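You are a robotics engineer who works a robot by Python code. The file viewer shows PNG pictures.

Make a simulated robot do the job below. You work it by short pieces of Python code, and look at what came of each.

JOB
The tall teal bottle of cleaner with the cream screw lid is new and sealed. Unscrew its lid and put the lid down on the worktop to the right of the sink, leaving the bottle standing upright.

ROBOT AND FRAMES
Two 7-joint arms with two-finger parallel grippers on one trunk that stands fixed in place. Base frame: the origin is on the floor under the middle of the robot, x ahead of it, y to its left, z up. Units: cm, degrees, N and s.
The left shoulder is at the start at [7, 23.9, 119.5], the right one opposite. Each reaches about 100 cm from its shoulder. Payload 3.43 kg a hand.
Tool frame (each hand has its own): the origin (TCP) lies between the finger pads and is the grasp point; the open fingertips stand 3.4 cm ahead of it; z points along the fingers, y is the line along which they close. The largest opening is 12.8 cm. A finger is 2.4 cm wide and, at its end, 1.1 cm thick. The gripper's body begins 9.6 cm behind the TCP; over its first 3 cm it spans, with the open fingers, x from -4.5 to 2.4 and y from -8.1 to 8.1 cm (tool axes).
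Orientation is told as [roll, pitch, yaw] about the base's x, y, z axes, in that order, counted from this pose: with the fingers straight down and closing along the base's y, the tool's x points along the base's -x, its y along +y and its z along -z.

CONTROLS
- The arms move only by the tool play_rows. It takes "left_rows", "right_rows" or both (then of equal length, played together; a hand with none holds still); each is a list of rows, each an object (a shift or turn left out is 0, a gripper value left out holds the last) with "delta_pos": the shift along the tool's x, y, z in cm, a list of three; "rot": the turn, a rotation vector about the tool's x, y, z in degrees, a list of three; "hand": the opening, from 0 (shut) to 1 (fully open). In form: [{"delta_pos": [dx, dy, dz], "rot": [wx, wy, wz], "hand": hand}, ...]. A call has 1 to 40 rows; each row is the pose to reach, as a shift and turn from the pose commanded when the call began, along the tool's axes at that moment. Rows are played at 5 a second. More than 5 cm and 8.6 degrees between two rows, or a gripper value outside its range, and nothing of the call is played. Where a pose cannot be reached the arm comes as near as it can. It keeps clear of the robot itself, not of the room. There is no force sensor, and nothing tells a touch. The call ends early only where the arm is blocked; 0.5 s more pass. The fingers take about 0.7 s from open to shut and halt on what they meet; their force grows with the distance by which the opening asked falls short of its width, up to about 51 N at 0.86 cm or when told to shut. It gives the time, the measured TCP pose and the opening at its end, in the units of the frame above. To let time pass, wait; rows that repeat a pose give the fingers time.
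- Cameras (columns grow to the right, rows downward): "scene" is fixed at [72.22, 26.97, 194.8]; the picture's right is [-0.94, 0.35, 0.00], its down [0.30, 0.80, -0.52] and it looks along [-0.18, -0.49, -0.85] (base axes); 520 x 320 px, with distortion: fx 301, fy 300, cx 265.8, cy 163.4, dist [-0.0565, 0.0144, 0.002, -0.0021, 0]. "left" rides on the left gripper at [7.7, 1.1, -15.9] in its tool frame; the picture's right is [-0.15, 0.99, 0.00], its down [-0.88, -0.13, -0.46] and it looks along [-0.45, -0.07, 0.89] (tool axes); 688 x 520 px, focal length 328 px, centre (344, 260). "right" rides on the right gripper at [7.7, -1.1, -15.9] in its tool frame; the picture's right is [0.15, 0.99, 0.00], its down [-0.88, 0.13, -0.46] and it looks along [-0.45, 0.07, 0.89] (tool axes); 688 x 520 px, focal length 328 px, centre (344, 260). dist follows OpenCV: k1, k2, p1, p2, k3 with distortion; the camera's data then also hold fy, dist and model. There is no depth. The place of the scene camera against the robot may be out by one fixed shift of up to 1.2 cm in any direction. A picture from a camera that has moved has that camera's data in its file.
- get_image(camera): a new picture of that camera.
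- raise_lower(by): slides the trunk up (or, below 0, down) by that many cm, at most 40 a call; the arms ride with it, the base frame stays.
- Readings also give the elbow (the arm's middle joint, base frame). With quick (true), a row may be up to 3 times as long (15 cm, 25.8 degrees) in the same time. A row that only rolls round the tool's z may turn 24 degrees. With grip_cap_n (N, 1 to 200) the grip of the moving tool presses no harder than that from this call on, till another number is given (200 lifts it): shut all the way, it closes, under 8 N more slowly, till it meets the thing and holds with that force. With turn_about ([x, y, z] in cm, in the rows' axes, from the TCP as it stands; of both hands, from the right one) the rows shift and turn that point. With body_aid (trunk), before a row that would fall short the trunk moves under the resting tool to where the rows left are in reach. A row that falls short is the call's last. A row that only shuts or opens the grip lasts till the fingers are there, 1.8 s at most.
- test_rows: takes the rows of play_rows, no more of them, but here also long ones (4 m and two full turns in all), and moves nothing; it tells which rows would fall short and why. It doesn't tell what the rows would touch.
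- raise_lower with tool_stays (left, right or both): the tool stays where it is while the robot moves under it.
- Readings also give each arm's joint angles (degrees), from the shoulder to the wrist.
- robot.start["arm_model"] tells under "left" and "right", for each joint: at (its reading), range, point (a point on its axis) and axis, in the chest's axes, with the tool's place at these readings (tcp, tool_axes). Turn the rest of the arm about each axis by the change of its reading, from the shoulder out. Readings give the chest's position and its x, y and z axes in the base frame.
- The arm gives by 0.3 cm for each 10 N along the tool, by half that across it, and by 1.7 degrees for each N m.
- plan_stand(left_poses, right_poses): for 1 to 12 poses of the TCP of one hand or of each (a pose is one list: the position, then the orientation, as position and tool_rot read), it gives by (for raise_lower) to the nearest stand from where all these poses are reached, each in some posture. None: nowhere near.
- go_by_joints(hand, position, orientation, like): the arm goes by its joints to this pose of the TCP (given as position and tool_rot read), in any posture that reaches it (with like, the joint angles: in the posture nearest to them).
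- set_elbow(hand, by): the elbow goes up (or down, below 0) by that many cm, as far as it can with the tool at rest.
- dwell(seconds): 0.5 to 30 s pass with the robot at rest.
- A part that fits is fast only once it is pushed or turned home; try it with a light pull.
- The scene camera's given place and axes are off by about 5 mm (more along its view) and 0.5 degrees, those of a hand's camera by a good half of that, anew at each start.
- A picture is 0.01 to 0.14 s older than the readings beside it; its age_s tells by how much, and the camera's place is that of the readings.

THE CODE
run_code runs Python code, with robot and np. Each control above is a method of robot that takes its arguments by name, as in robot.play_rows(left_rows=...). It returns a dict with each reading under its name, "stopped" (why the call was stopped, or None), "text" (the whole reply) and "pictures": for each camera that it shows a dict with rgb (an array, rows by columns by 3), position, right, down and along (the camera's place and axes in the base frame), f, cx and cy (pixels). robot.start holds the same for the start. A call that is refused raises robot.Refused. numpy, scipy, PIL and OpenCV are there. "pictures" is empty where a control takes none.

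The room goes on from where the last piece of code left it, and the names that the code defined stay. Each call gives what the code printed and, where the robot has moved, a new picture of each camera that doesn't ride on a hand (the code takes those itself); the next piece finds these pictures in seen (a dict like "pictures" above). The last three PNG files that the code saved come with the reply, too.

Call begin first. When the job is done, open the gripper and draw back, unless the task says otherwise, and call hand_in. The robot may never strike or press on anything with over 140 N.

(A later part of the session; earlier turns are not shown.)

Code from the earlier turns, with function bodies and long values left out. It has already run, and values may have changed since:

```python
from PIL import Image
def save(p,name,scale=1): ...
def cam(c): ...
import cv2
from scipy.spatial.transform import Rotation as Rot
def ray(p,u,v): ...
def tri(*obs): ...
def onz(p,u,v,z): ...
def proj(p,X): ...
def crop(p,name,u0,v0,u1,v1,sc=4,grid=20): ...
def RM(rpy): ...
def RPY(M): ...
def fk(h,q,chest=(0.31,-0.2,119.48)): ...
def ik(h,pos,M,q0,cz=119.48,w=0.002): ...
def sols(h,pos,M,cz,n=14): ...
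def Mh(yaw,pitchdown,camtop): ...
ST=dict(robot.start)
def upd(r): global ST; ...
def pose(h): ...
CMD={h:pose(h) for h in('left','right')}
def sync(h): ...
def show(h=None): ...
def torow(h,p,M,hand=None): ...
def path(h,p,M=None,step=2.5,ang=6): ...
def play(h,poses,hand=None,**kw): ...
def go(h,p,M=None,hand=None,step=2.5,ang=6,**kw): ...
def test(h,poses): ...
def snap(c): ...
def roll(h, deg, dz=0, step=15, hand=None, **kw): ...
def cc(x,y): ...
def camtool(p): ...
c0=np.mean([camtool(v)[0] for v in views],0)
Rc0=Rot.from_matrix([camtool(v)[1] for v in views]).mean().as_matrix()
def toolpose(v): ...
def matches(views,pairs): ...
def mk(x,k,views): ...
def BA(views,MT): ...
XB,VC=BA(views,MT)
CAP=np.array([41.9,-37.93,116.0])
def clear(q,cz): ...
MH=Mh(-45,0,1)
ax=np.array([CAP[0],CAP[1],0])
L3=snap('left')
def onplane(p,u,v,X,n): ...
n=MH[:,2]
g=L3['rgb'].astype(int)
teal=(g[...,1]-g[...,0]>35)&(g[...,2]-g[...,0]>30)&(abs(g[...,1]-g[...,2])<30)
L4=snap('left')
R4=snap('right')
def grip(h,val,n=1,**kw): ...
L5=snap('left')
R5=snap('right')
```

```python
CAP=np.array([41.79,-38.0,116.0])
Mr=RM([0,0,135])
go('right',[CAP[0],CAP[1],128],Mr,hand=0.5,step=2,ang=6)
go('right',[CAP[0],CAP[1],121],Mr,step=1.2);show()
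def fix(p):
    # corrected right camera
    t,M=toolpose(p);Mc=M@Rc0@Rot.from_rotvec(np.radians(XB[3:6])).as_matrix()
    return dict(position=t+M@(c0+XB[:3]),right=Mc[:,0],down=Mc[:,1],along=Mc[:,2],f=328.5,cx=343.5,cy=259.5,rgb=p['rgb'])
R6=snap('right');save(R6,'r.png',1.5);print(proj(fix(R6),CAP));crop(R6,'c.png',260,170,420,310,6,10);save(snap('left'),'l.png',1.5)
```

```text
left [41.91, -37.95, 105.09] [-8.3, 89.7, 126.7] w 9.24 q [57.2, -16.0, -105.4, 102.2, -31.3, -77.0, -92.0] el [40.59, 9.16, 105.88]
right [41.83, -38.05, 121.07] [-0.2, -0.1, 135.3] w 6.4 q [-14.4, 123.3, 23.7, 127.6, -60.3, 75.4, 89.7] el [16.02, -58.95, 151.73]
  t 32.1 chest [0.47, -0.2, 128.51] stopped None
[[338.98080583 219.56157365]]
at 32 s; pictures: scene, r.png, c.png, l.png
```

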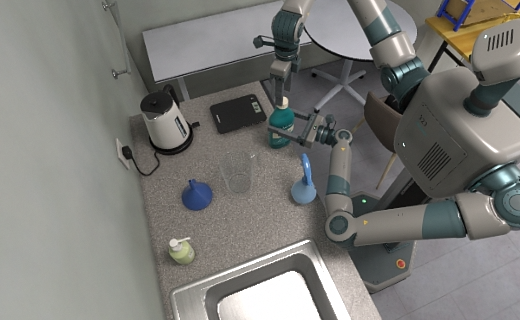

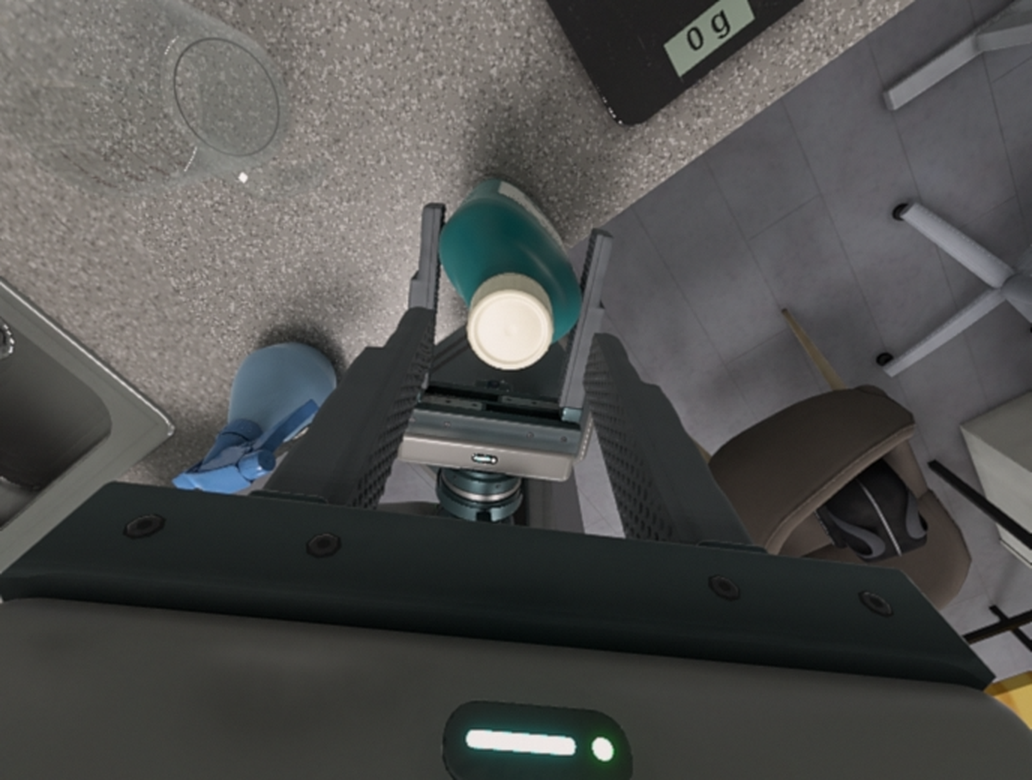

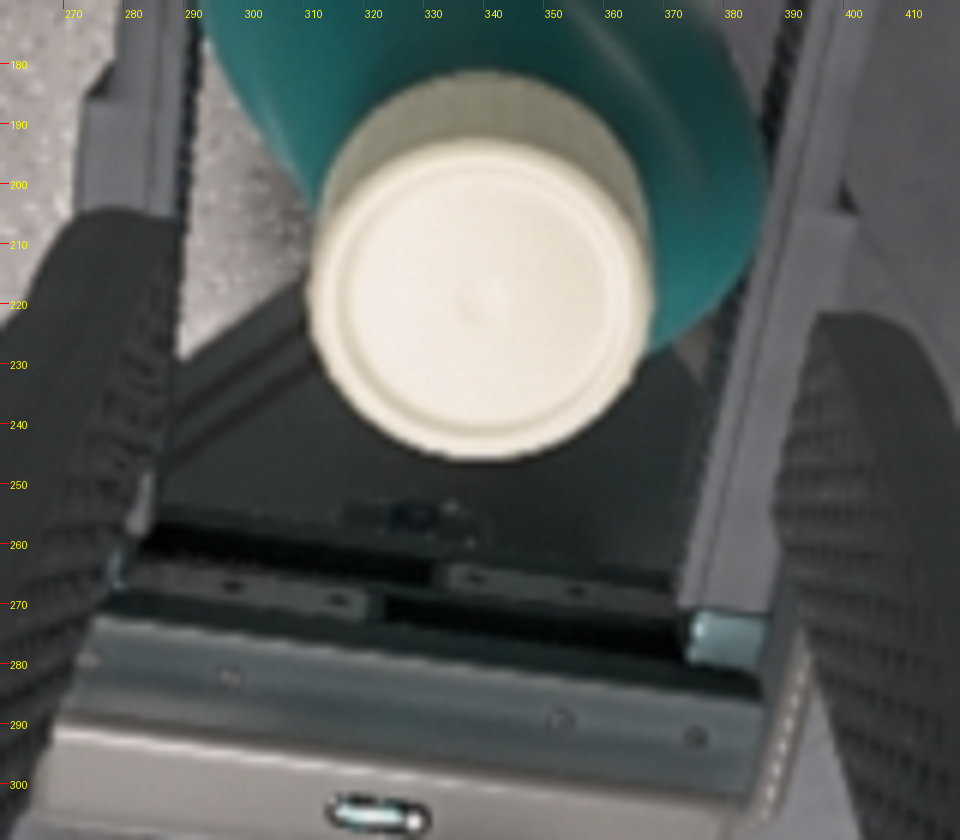

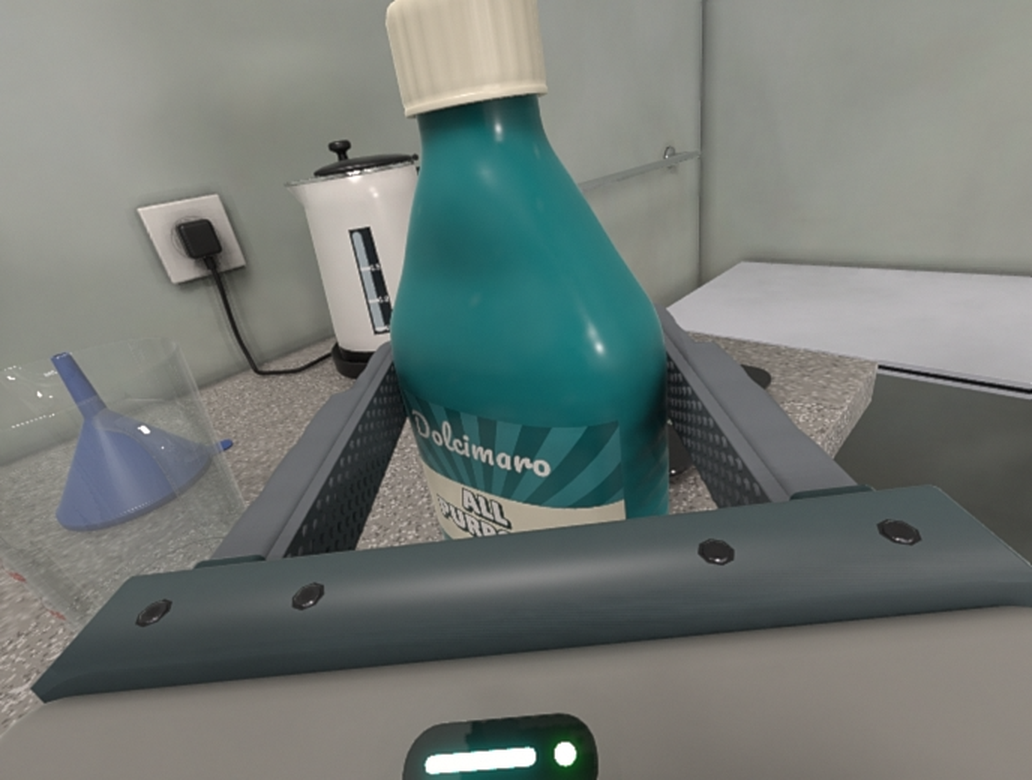

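```python
go('right',[CAP[0],CAP[1],117.5],Mr,step=0.8);show('right')
save(snap('left'),'l.png',1.5);R7=snap('right');crop(R7,'c.png',260,170,420,310,6,10);print(proj(fix(R7),CAP))
```

```text
right [41.82, -37.82, 117.62] [-0.3, -0.1, 135.3] w 6.4 q [-17.7, 122.2, 22.5, 129.9, -64.9, 72.0, 92.1] el [17.35, -59.73, 150.44]
  t 33.6 chest [0.47, -0.19, 128.48] stopped None
[[340.07036912 239.40477358]]
at 34 s; pictures: scene, l.png, c.png
```

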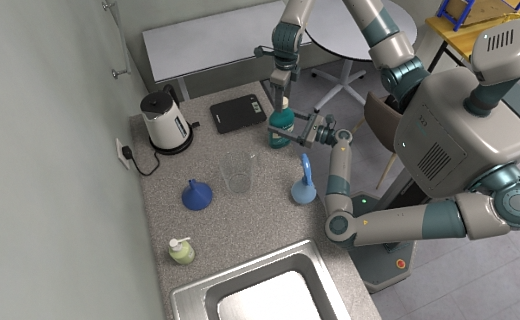

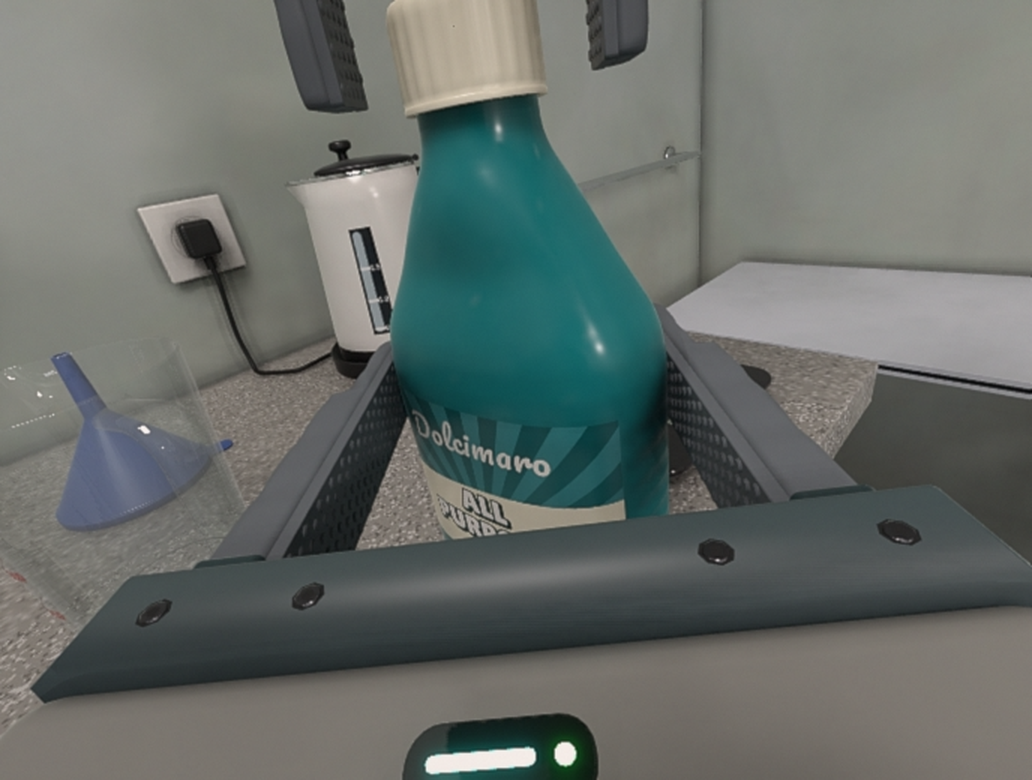

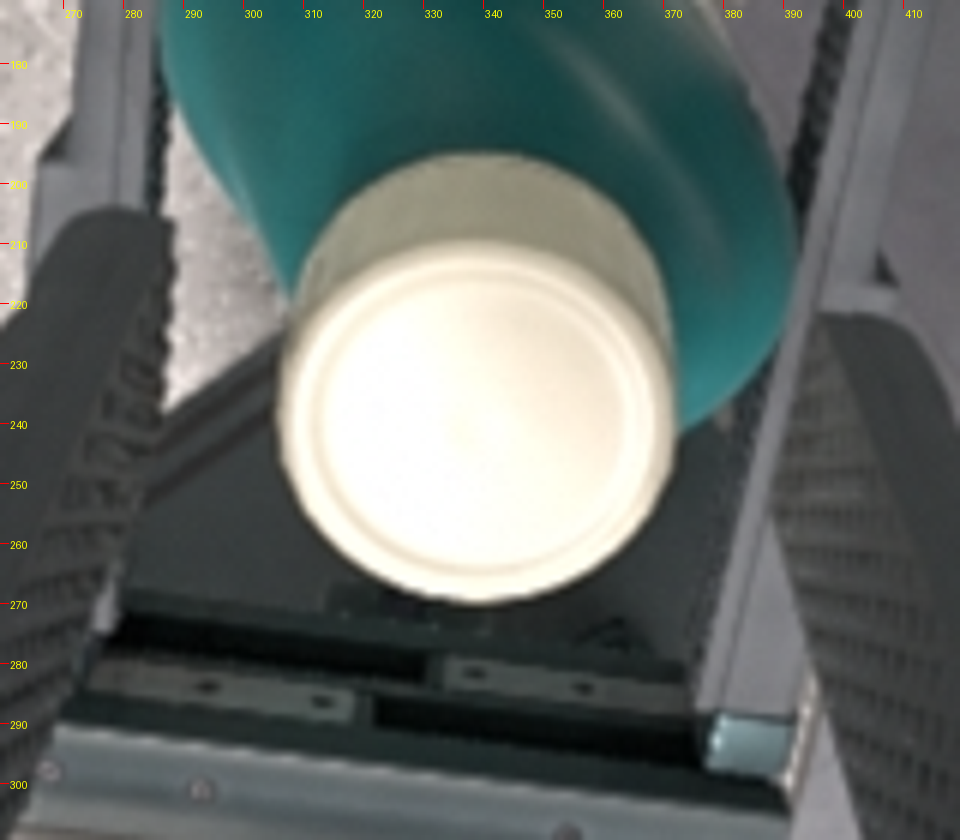

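```python
go('right',[CAP[0],CAP[1],117.35],Mr)
roll('right',-70);show('right')
grip('right',0,3);show()
A0=snap('left');B0=snap('right')
roll('right',40,step=5);show()
A1=snap('left');B1=snap('right')
def two(a,b,name,box=None,sc=1):
    ims=[x['rgb'] if box is None else x['rgb'][box[1]:box[3],box[0]:box[2]] for x in (a,b)]
    Image.fromarray(np.hstack([cv2.resize(i,None,fx=sc,fy=sc,interpolation=cv2.INTER_CUBIC) for i in ims])).save(name)
two(A0,A1,'l.png',(200,0,500,370),2.4);two(B0,B1,'r.png',(220,120,460,340),3)
```

```text
right [41.86, -37.89, 117.5] [-0.1, -0.4, 65.0] w 6.4 q [-13.2, 131.6, 11.1, 129.9, -59.9, 61.0, 156.2] el [16.65, -55.75, 155.9]
  t 35.7 chest [0.25, -0.33, 128.55] stopped None
left [41.9, -37.94, 105.1] [9.5, 89.8, 144.5] w 9.19 q [57.2, -16.0, -105.4, 102.2, -31.3, -77.1, -91.9] el [40.59, 9.16, 105.88]
right [41.86, -37.93, 117.5] [-0.1, -0.4, 64.9] w 3.82 q [-13.1, 131.6, 11.1, 129.9, -59.9, 61.0, 156.2] el [16.54, -55.52, 155.76]
  t 36.6 chest [0.26, -0.35, 128.55] stopped None
left [41.87, -37.99, 105.08] [-59.7, 89.9, 75.4] w 9.19 q [57.2, -16.1, -105.4, 102.3, -31.4, -77.2, -92.1] el [40.59, 9.16, 105.88]
right [41.73, -37.92, 117.46] [-0.1, -0.1, 105.3] w 3.82 q [-15.5, 125.7, 17.8, 129.9, -63.1, 67.9, 119.9] el [17.03, -58.16, 152.71]
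  t 38.7 chest [0.34, -0.31, 128.37] stopped None
at 39 s; pictures: scene, l.png, r.png
```

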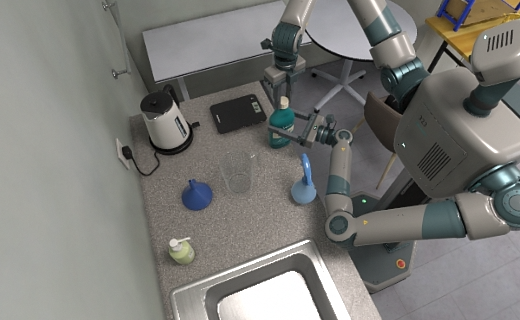

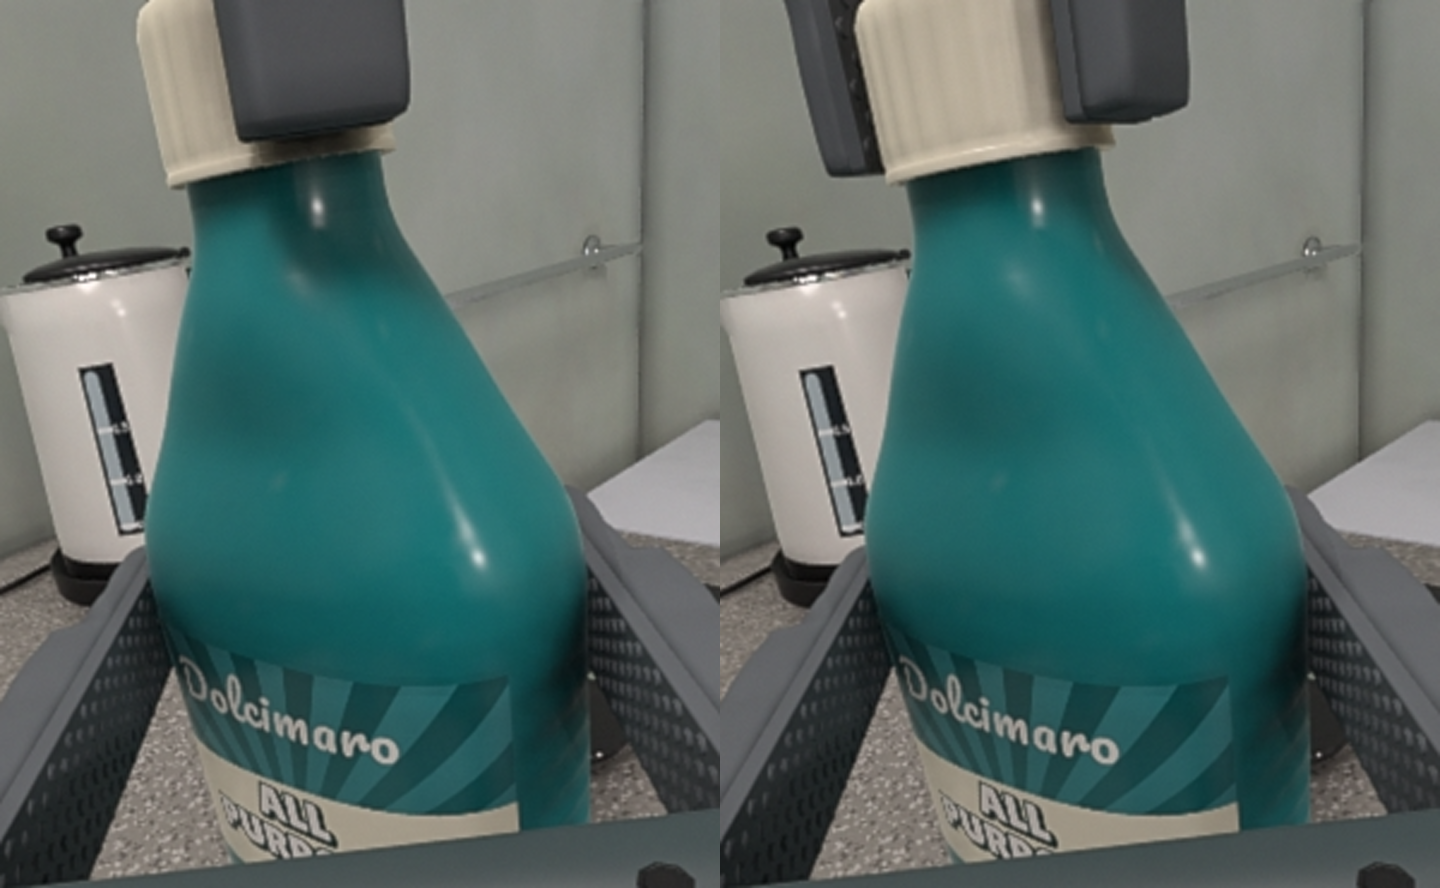

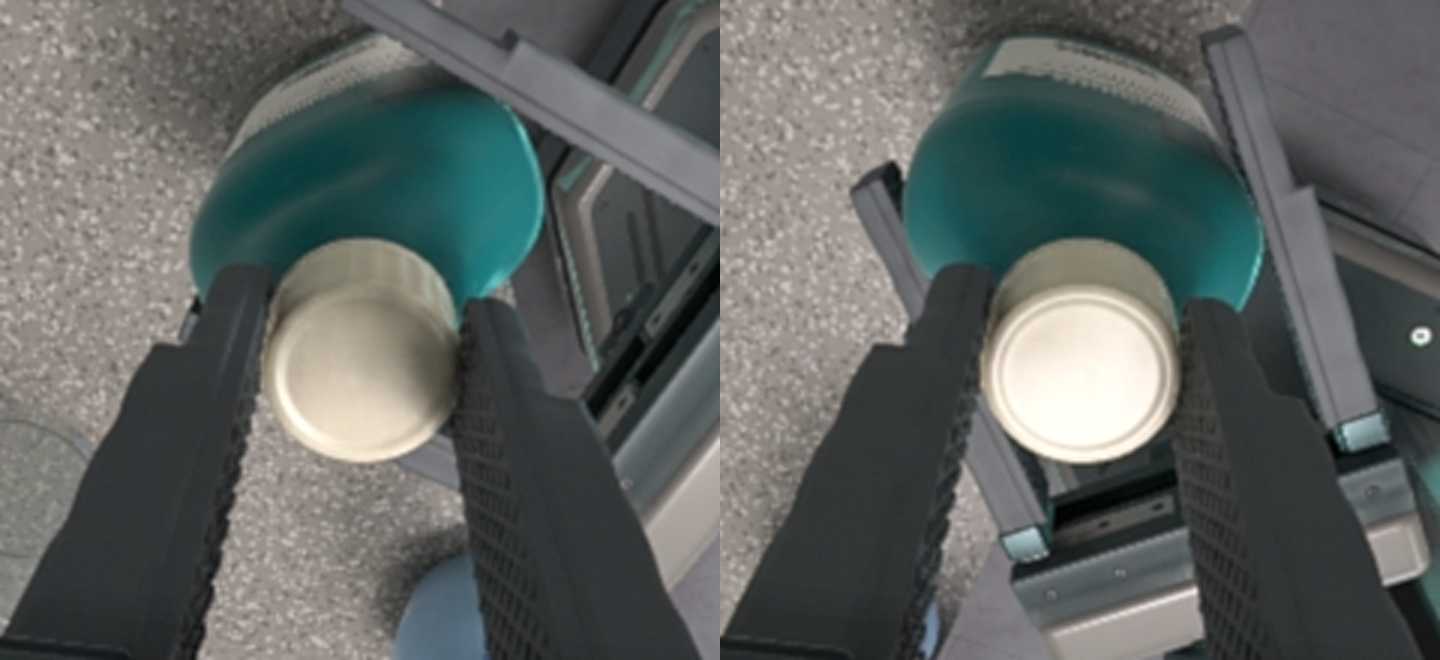

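```python
roll('right',120,dz=0.17,step=8);show()
A2=snap('left');B2=snap('right')
def edge(p,us=(290,305,320,335,350)):
    g=p['rgb'].astype(float);out=[]
    for u in us:
        col=(g[:140,u-1:u+2,1]-g[:140,u-1:u+2,0]).mean(1)
        k=np.where(col>10)[0]
        out.append(int(k[0]) if len(k) else None)
    return out
for a in (L5,A0,A1,A2): print(edge(a))
two(A1,A2,'l.png',(200,0,500,370),2.4);two(B1,B2,'r.png',(220,120,460,340),3)
```

```text
left [41.9, -38.03, 105.07] [-35.1, 89.7, 100.2] w 9.19 q [57.2, -16.1, -105.4, 102.3, -31.2, -77.3, -92.2] el [40.26, 8.68, 106.0]
right [41.79, -37.96, 117.6] [0.4, -0.1, -134.7] w 3.82 q [-24.9, 116.1, 34.4, 129.9, -68.0, 80.3, 6.0] el [18.11, -61.54, 146.06]
  t 42.1 chest [0.37, -0.34, 128.42] stopped None
[74, 71, 68, 66, 64]
[74, 71, 68, 66, 64]
[73, 70, 67, 65, 62]
[68, 65, 62, 60, 58]
at 42 s; pictures: scene, l.png, r.png
```

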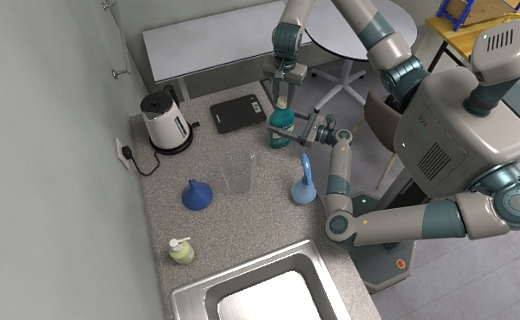

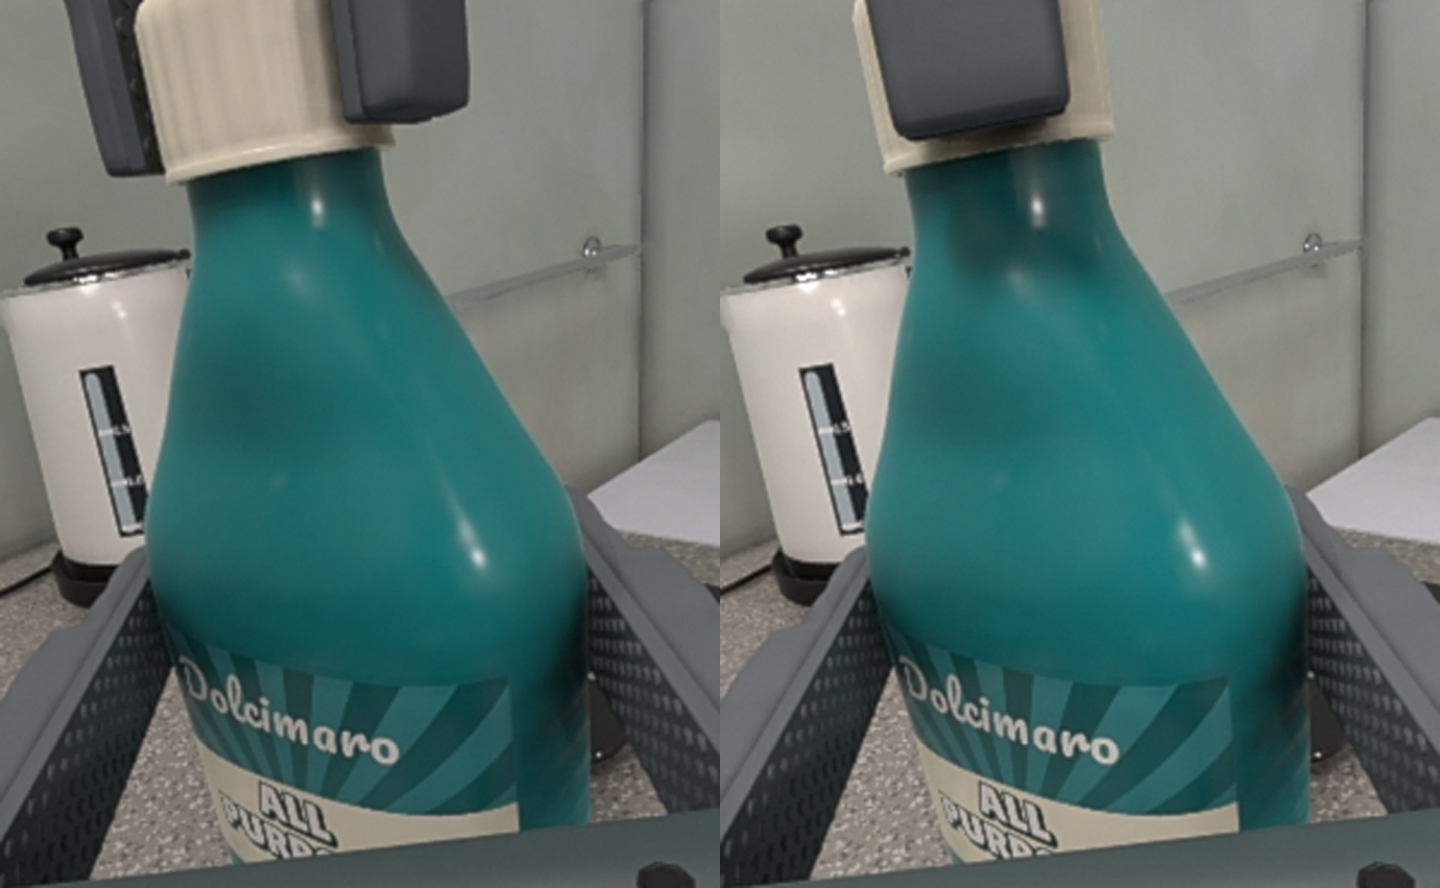

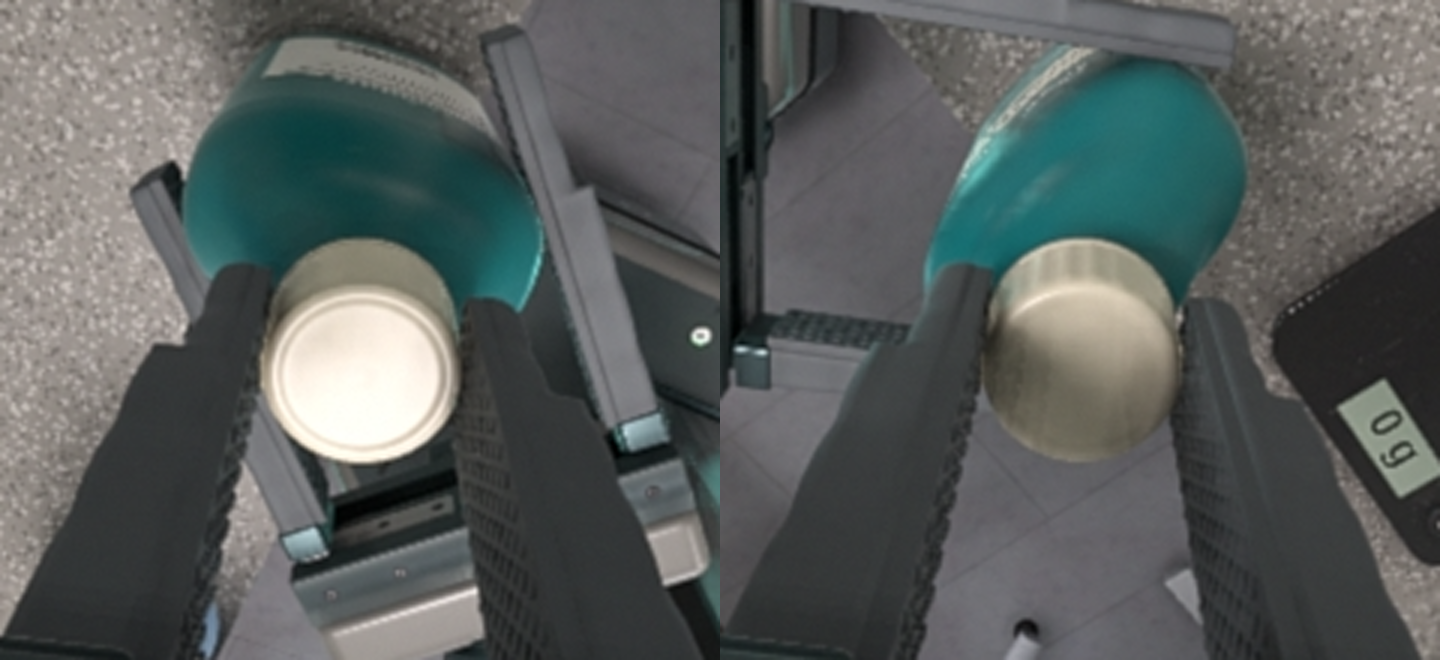

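```python
roll('right',150,dz=0.18,step=8);show()
A3=snap('left');B3=snap('right');print(edge(A3))
two(A2,A3,'l.png',(200,0,500,370),2.4);two(B2,B3,'r.png',(220,120,460,340),3)
```

```text
left [41.91, -38.02, 105.07] [-17.3, 89.7, 117.6] w 9.19 q [57.3, -16.1, -105.2, 102.5, -31.0, -77.3, -92.3] el [40.47, 9.04, 105.88]
right [41.84, -37.99, 117.75] [0.3, -0.4, 15.2] w 3.83 q [-34.7, 111.0, 48.7, 129.8, -69.5, 87.6, -141.6] el [18.76, -63.31, 141.39]
  t 46.4 chest [0.34, -0.29, 128.31] stopped None
[64, 61, 58, 56, 54]
at 46 s; pictures: scene, l.png, r.png
```

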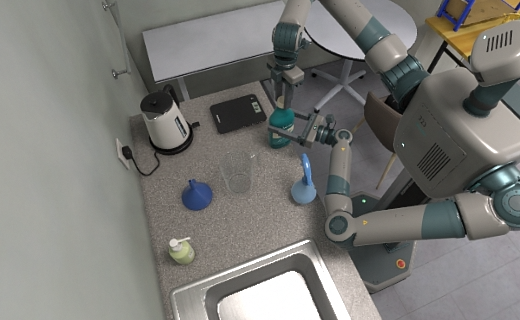

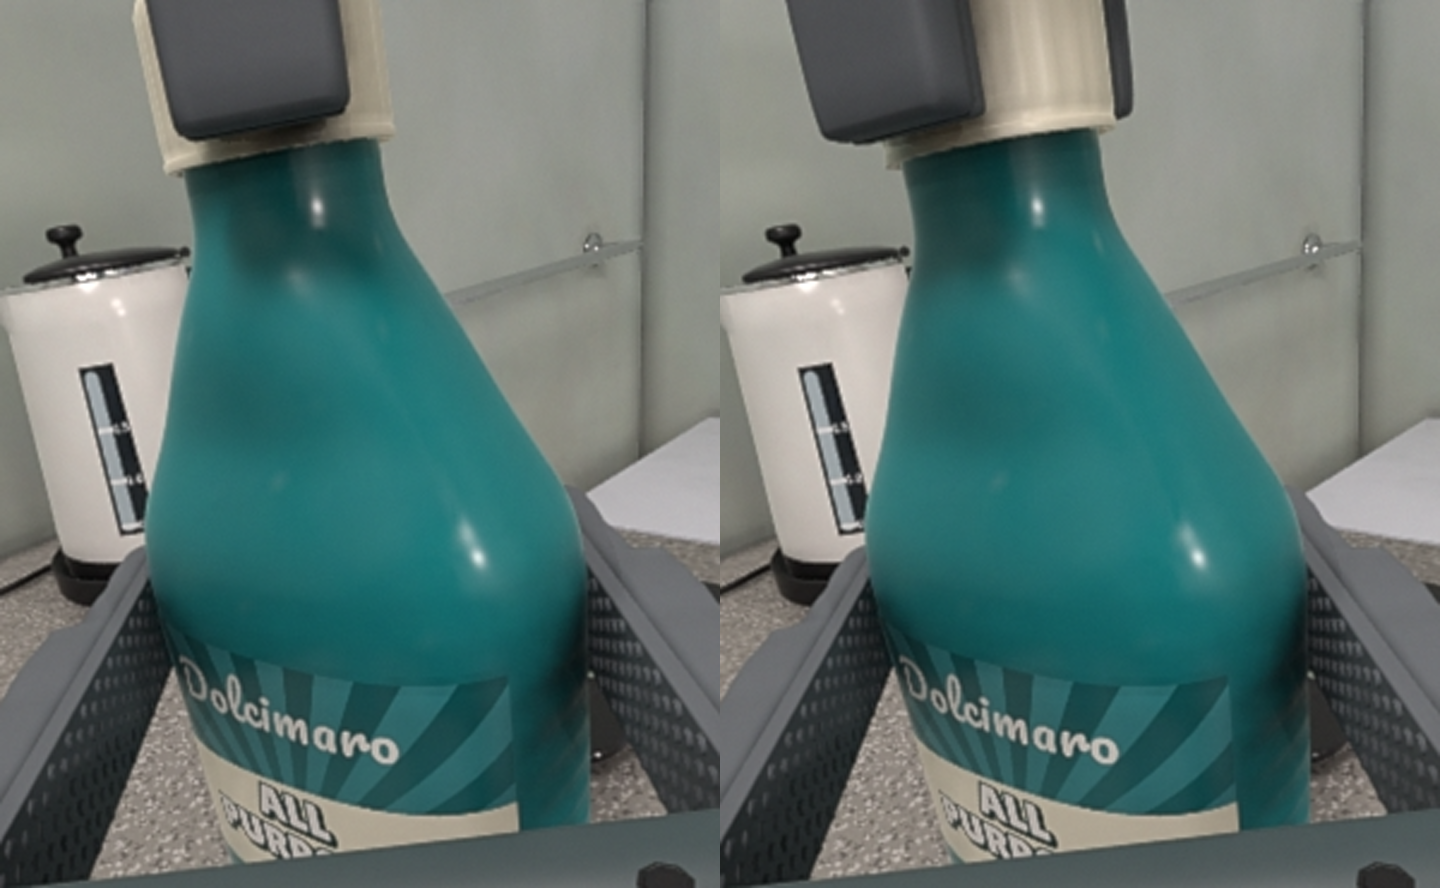

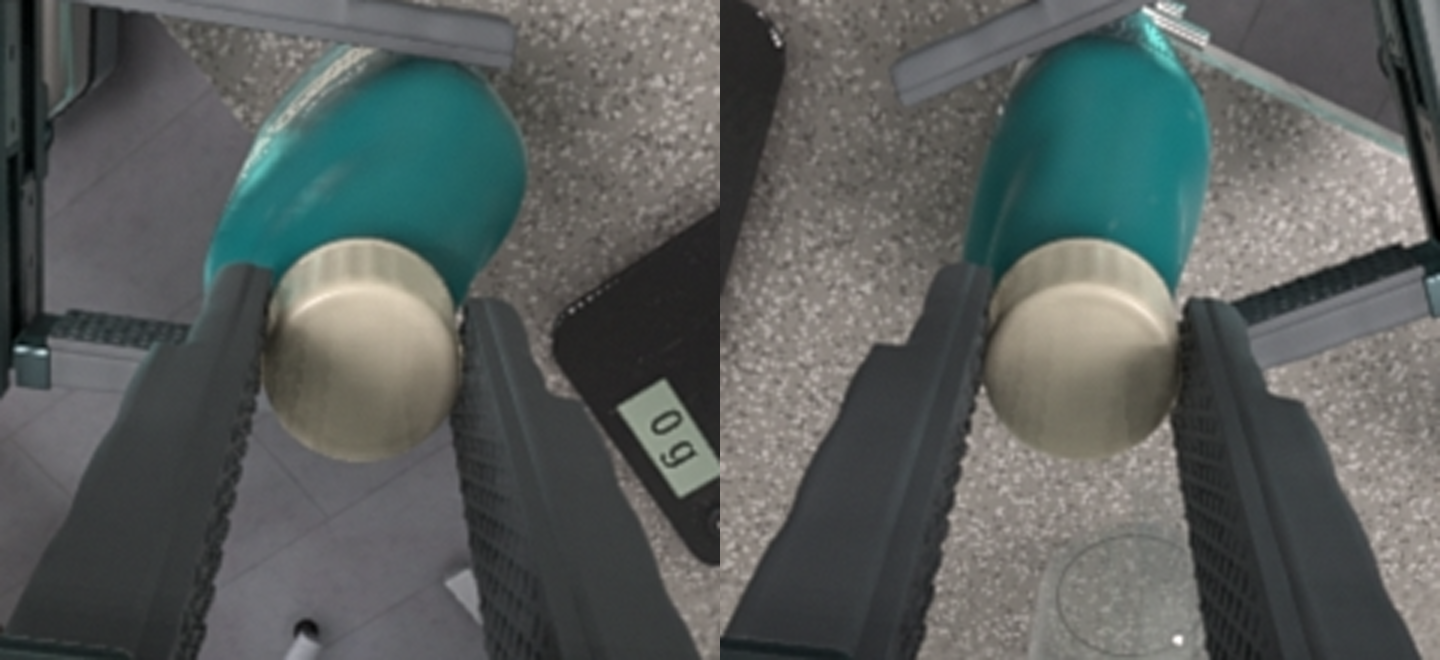

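```python
def up(h,dz,step=0.15):
    p,M=CMD[h];return go(h,p+[0,0,dz],M,step=step)
up('right',0.3);show()
A4=snap('left');print(edge(A4))
two(A3,A4,'l.png',(200,0,500,370),2.4)
```

```text
left [41.85, -37.91, 105.08] [1.3, 89.8, 136.4] w 9.19 q [57.3, -16.0, -105.2, 102.5, -31.0, -77.3, -92.2] el [40.48, 9.23, 105.45]
right [41.78, -37.9, 118.01] [0.2, -0.3, 15.2] w 3.83 q [-34.4, 111.3, 48.8, 129.6, -69.0, 87.8, -141.5] el [19.16, -63.05, 141.91]
  t 47.2 chest [0.34, -0.3, 128.31] stopped None
[54, 51, 49, 47, 45]
at 47 s; pictures: scene, l.png
```

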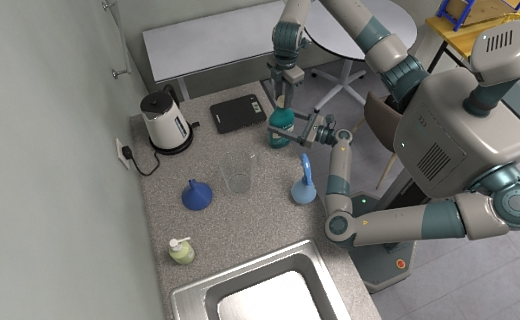

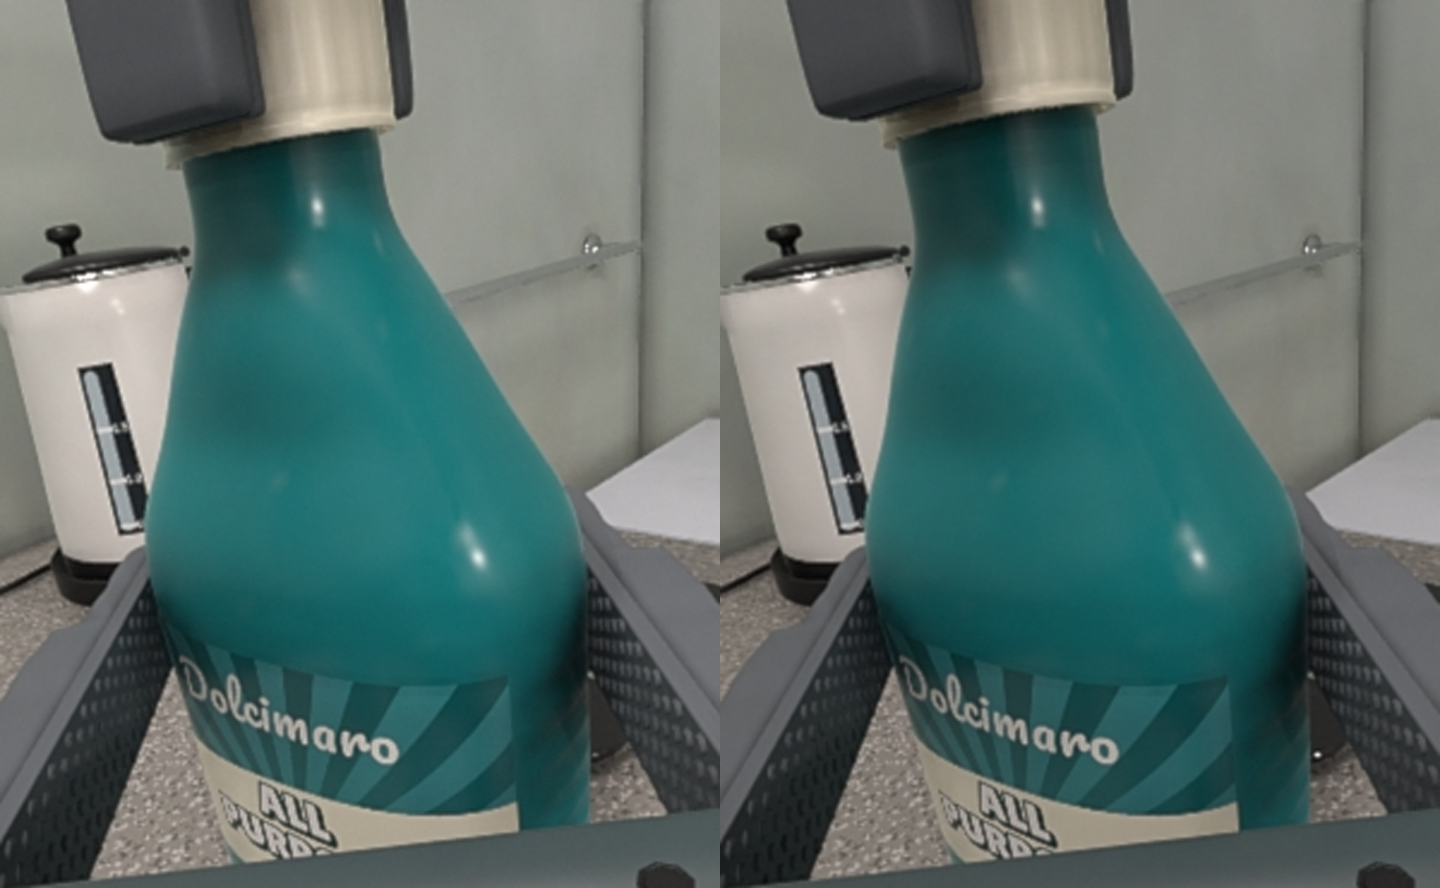

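```python
up('right',0.6,0.2);A5=snap('left');e=edge(A5);print(e)
if e[2] is not None and e[2]<35:
    up('right',2.0,0.4);up('right',4.0,1.0)
show()
A6=snap('left');B6=snap('right')
two(A5,A6,'l.png',(200,0,500,370),2.4);save(B6,'r.png',1.5);crop(snap('scene'),'s.png',220,40,360,180,6)
```

```text
[54, 50, 47, 45, 44]
left [41.84, -37.9, 105.08] [2.6, 89.8, 137.8] w 9.19 q [57.3, -16.0, -105.2, 102.5, -31.1, -77.3, -92.2] el [40.48, 9.23, 105.45]
right [41.72, -37.98, 118.51] [0.2, -0.3, 15.2] w 3.83 q [-33.8, 111.4, 49.1, 129.3, -68.4, 88.4, -141.7] el [18.97, -62.87, 142.0]
  t 48.1 chest [0.35, -0.3, 128.31] stopped None
at 48 s; pictures: scene, l.png, r.png, s.png
```

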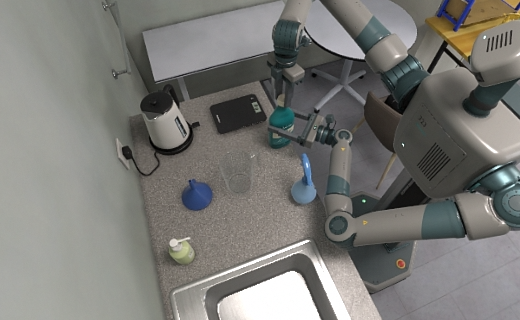

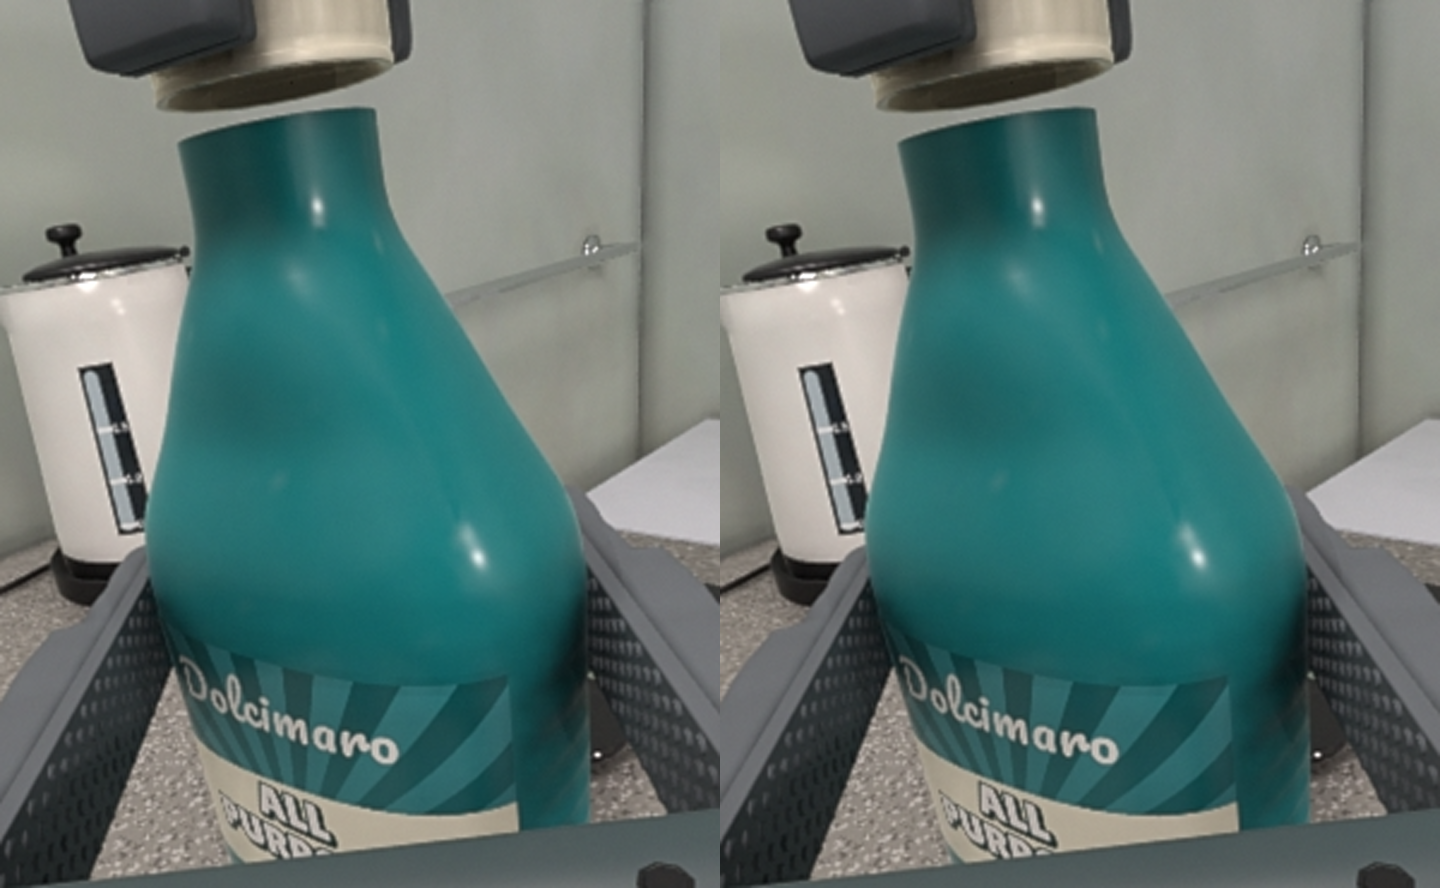

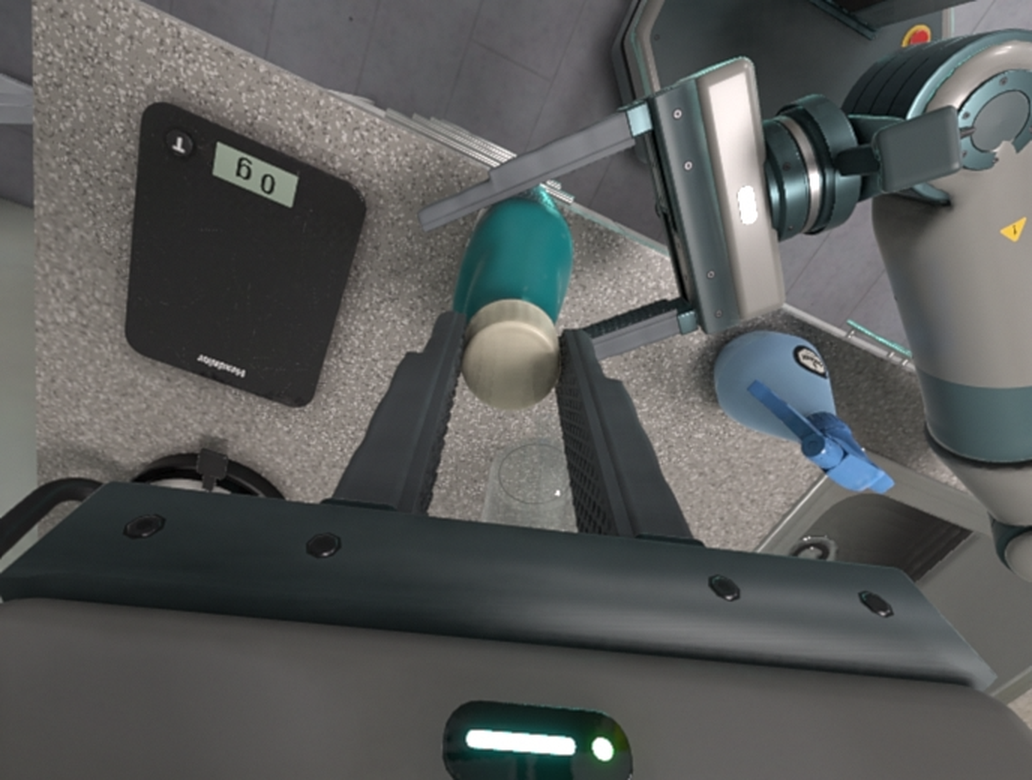

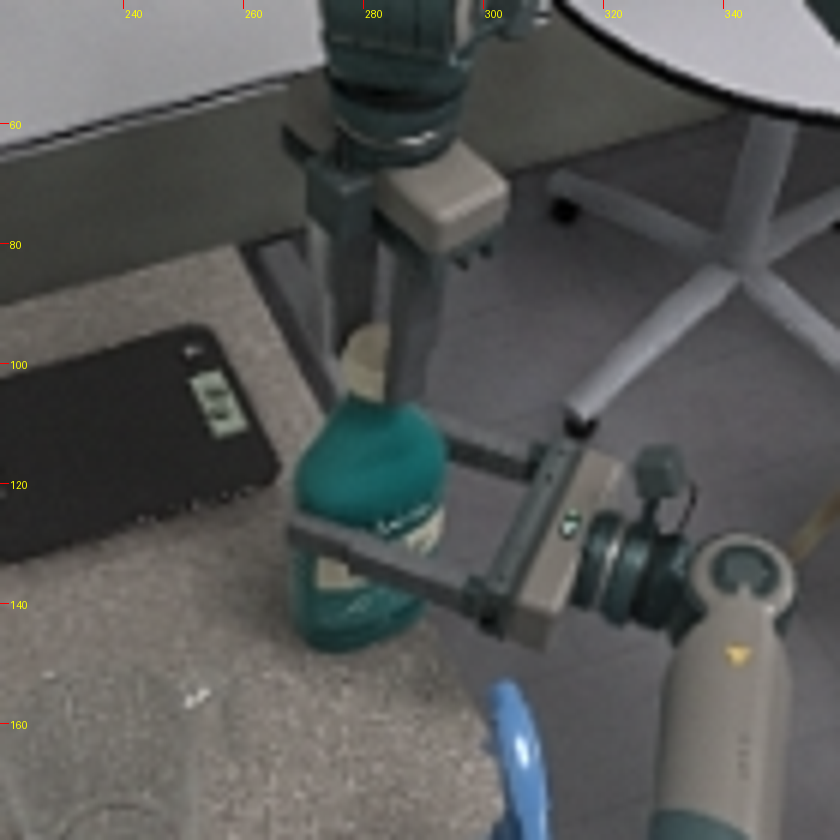

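```python
up('right',3.0,0.6)
p,M=CMD['right'];go('right',[p[0],p[1],128],M,step=1.5)
go('right',[47,-43,135],M,step=1.5)
A7=snap('left')
w=ST['left_width']/12.8
upd(robot.play_rows(left_rows=[{'hand':float(v)} for v in (w-0.03,w,w+0.03,w+0.06,w+0.12,0.92,1,1)]))
show()
A8=snap('left');B8=snap('right')
two(A7,A8,'l.png',(200,0,500,370),2.4);save(B8,'r.png',1.5);crop(snap('scene'),'s.png',220,40,360,180,6)
```

```text
left [41.92, -37.99, 105.03] [90.1, 89.8, -134.8] w 12.8 q [56.9, -16.0, -105.5, 102.0, -31.8, -77.0, -91.8] el [40.13, 9.18, 105.95]
right [46.95, -43.07, 134.92] [0.3, -0.2, 15.2] w 0.0 q [-26.7, 119.3, 54.1, 103.1, -58.2, 104.6, -158.0] el [19.12, -60.2, 148.43]
  t 56.0 chest [0.36, -0.35, 128.41] stopped None
at 56 s; pictures: scene, l.png, r.png, s.png
```

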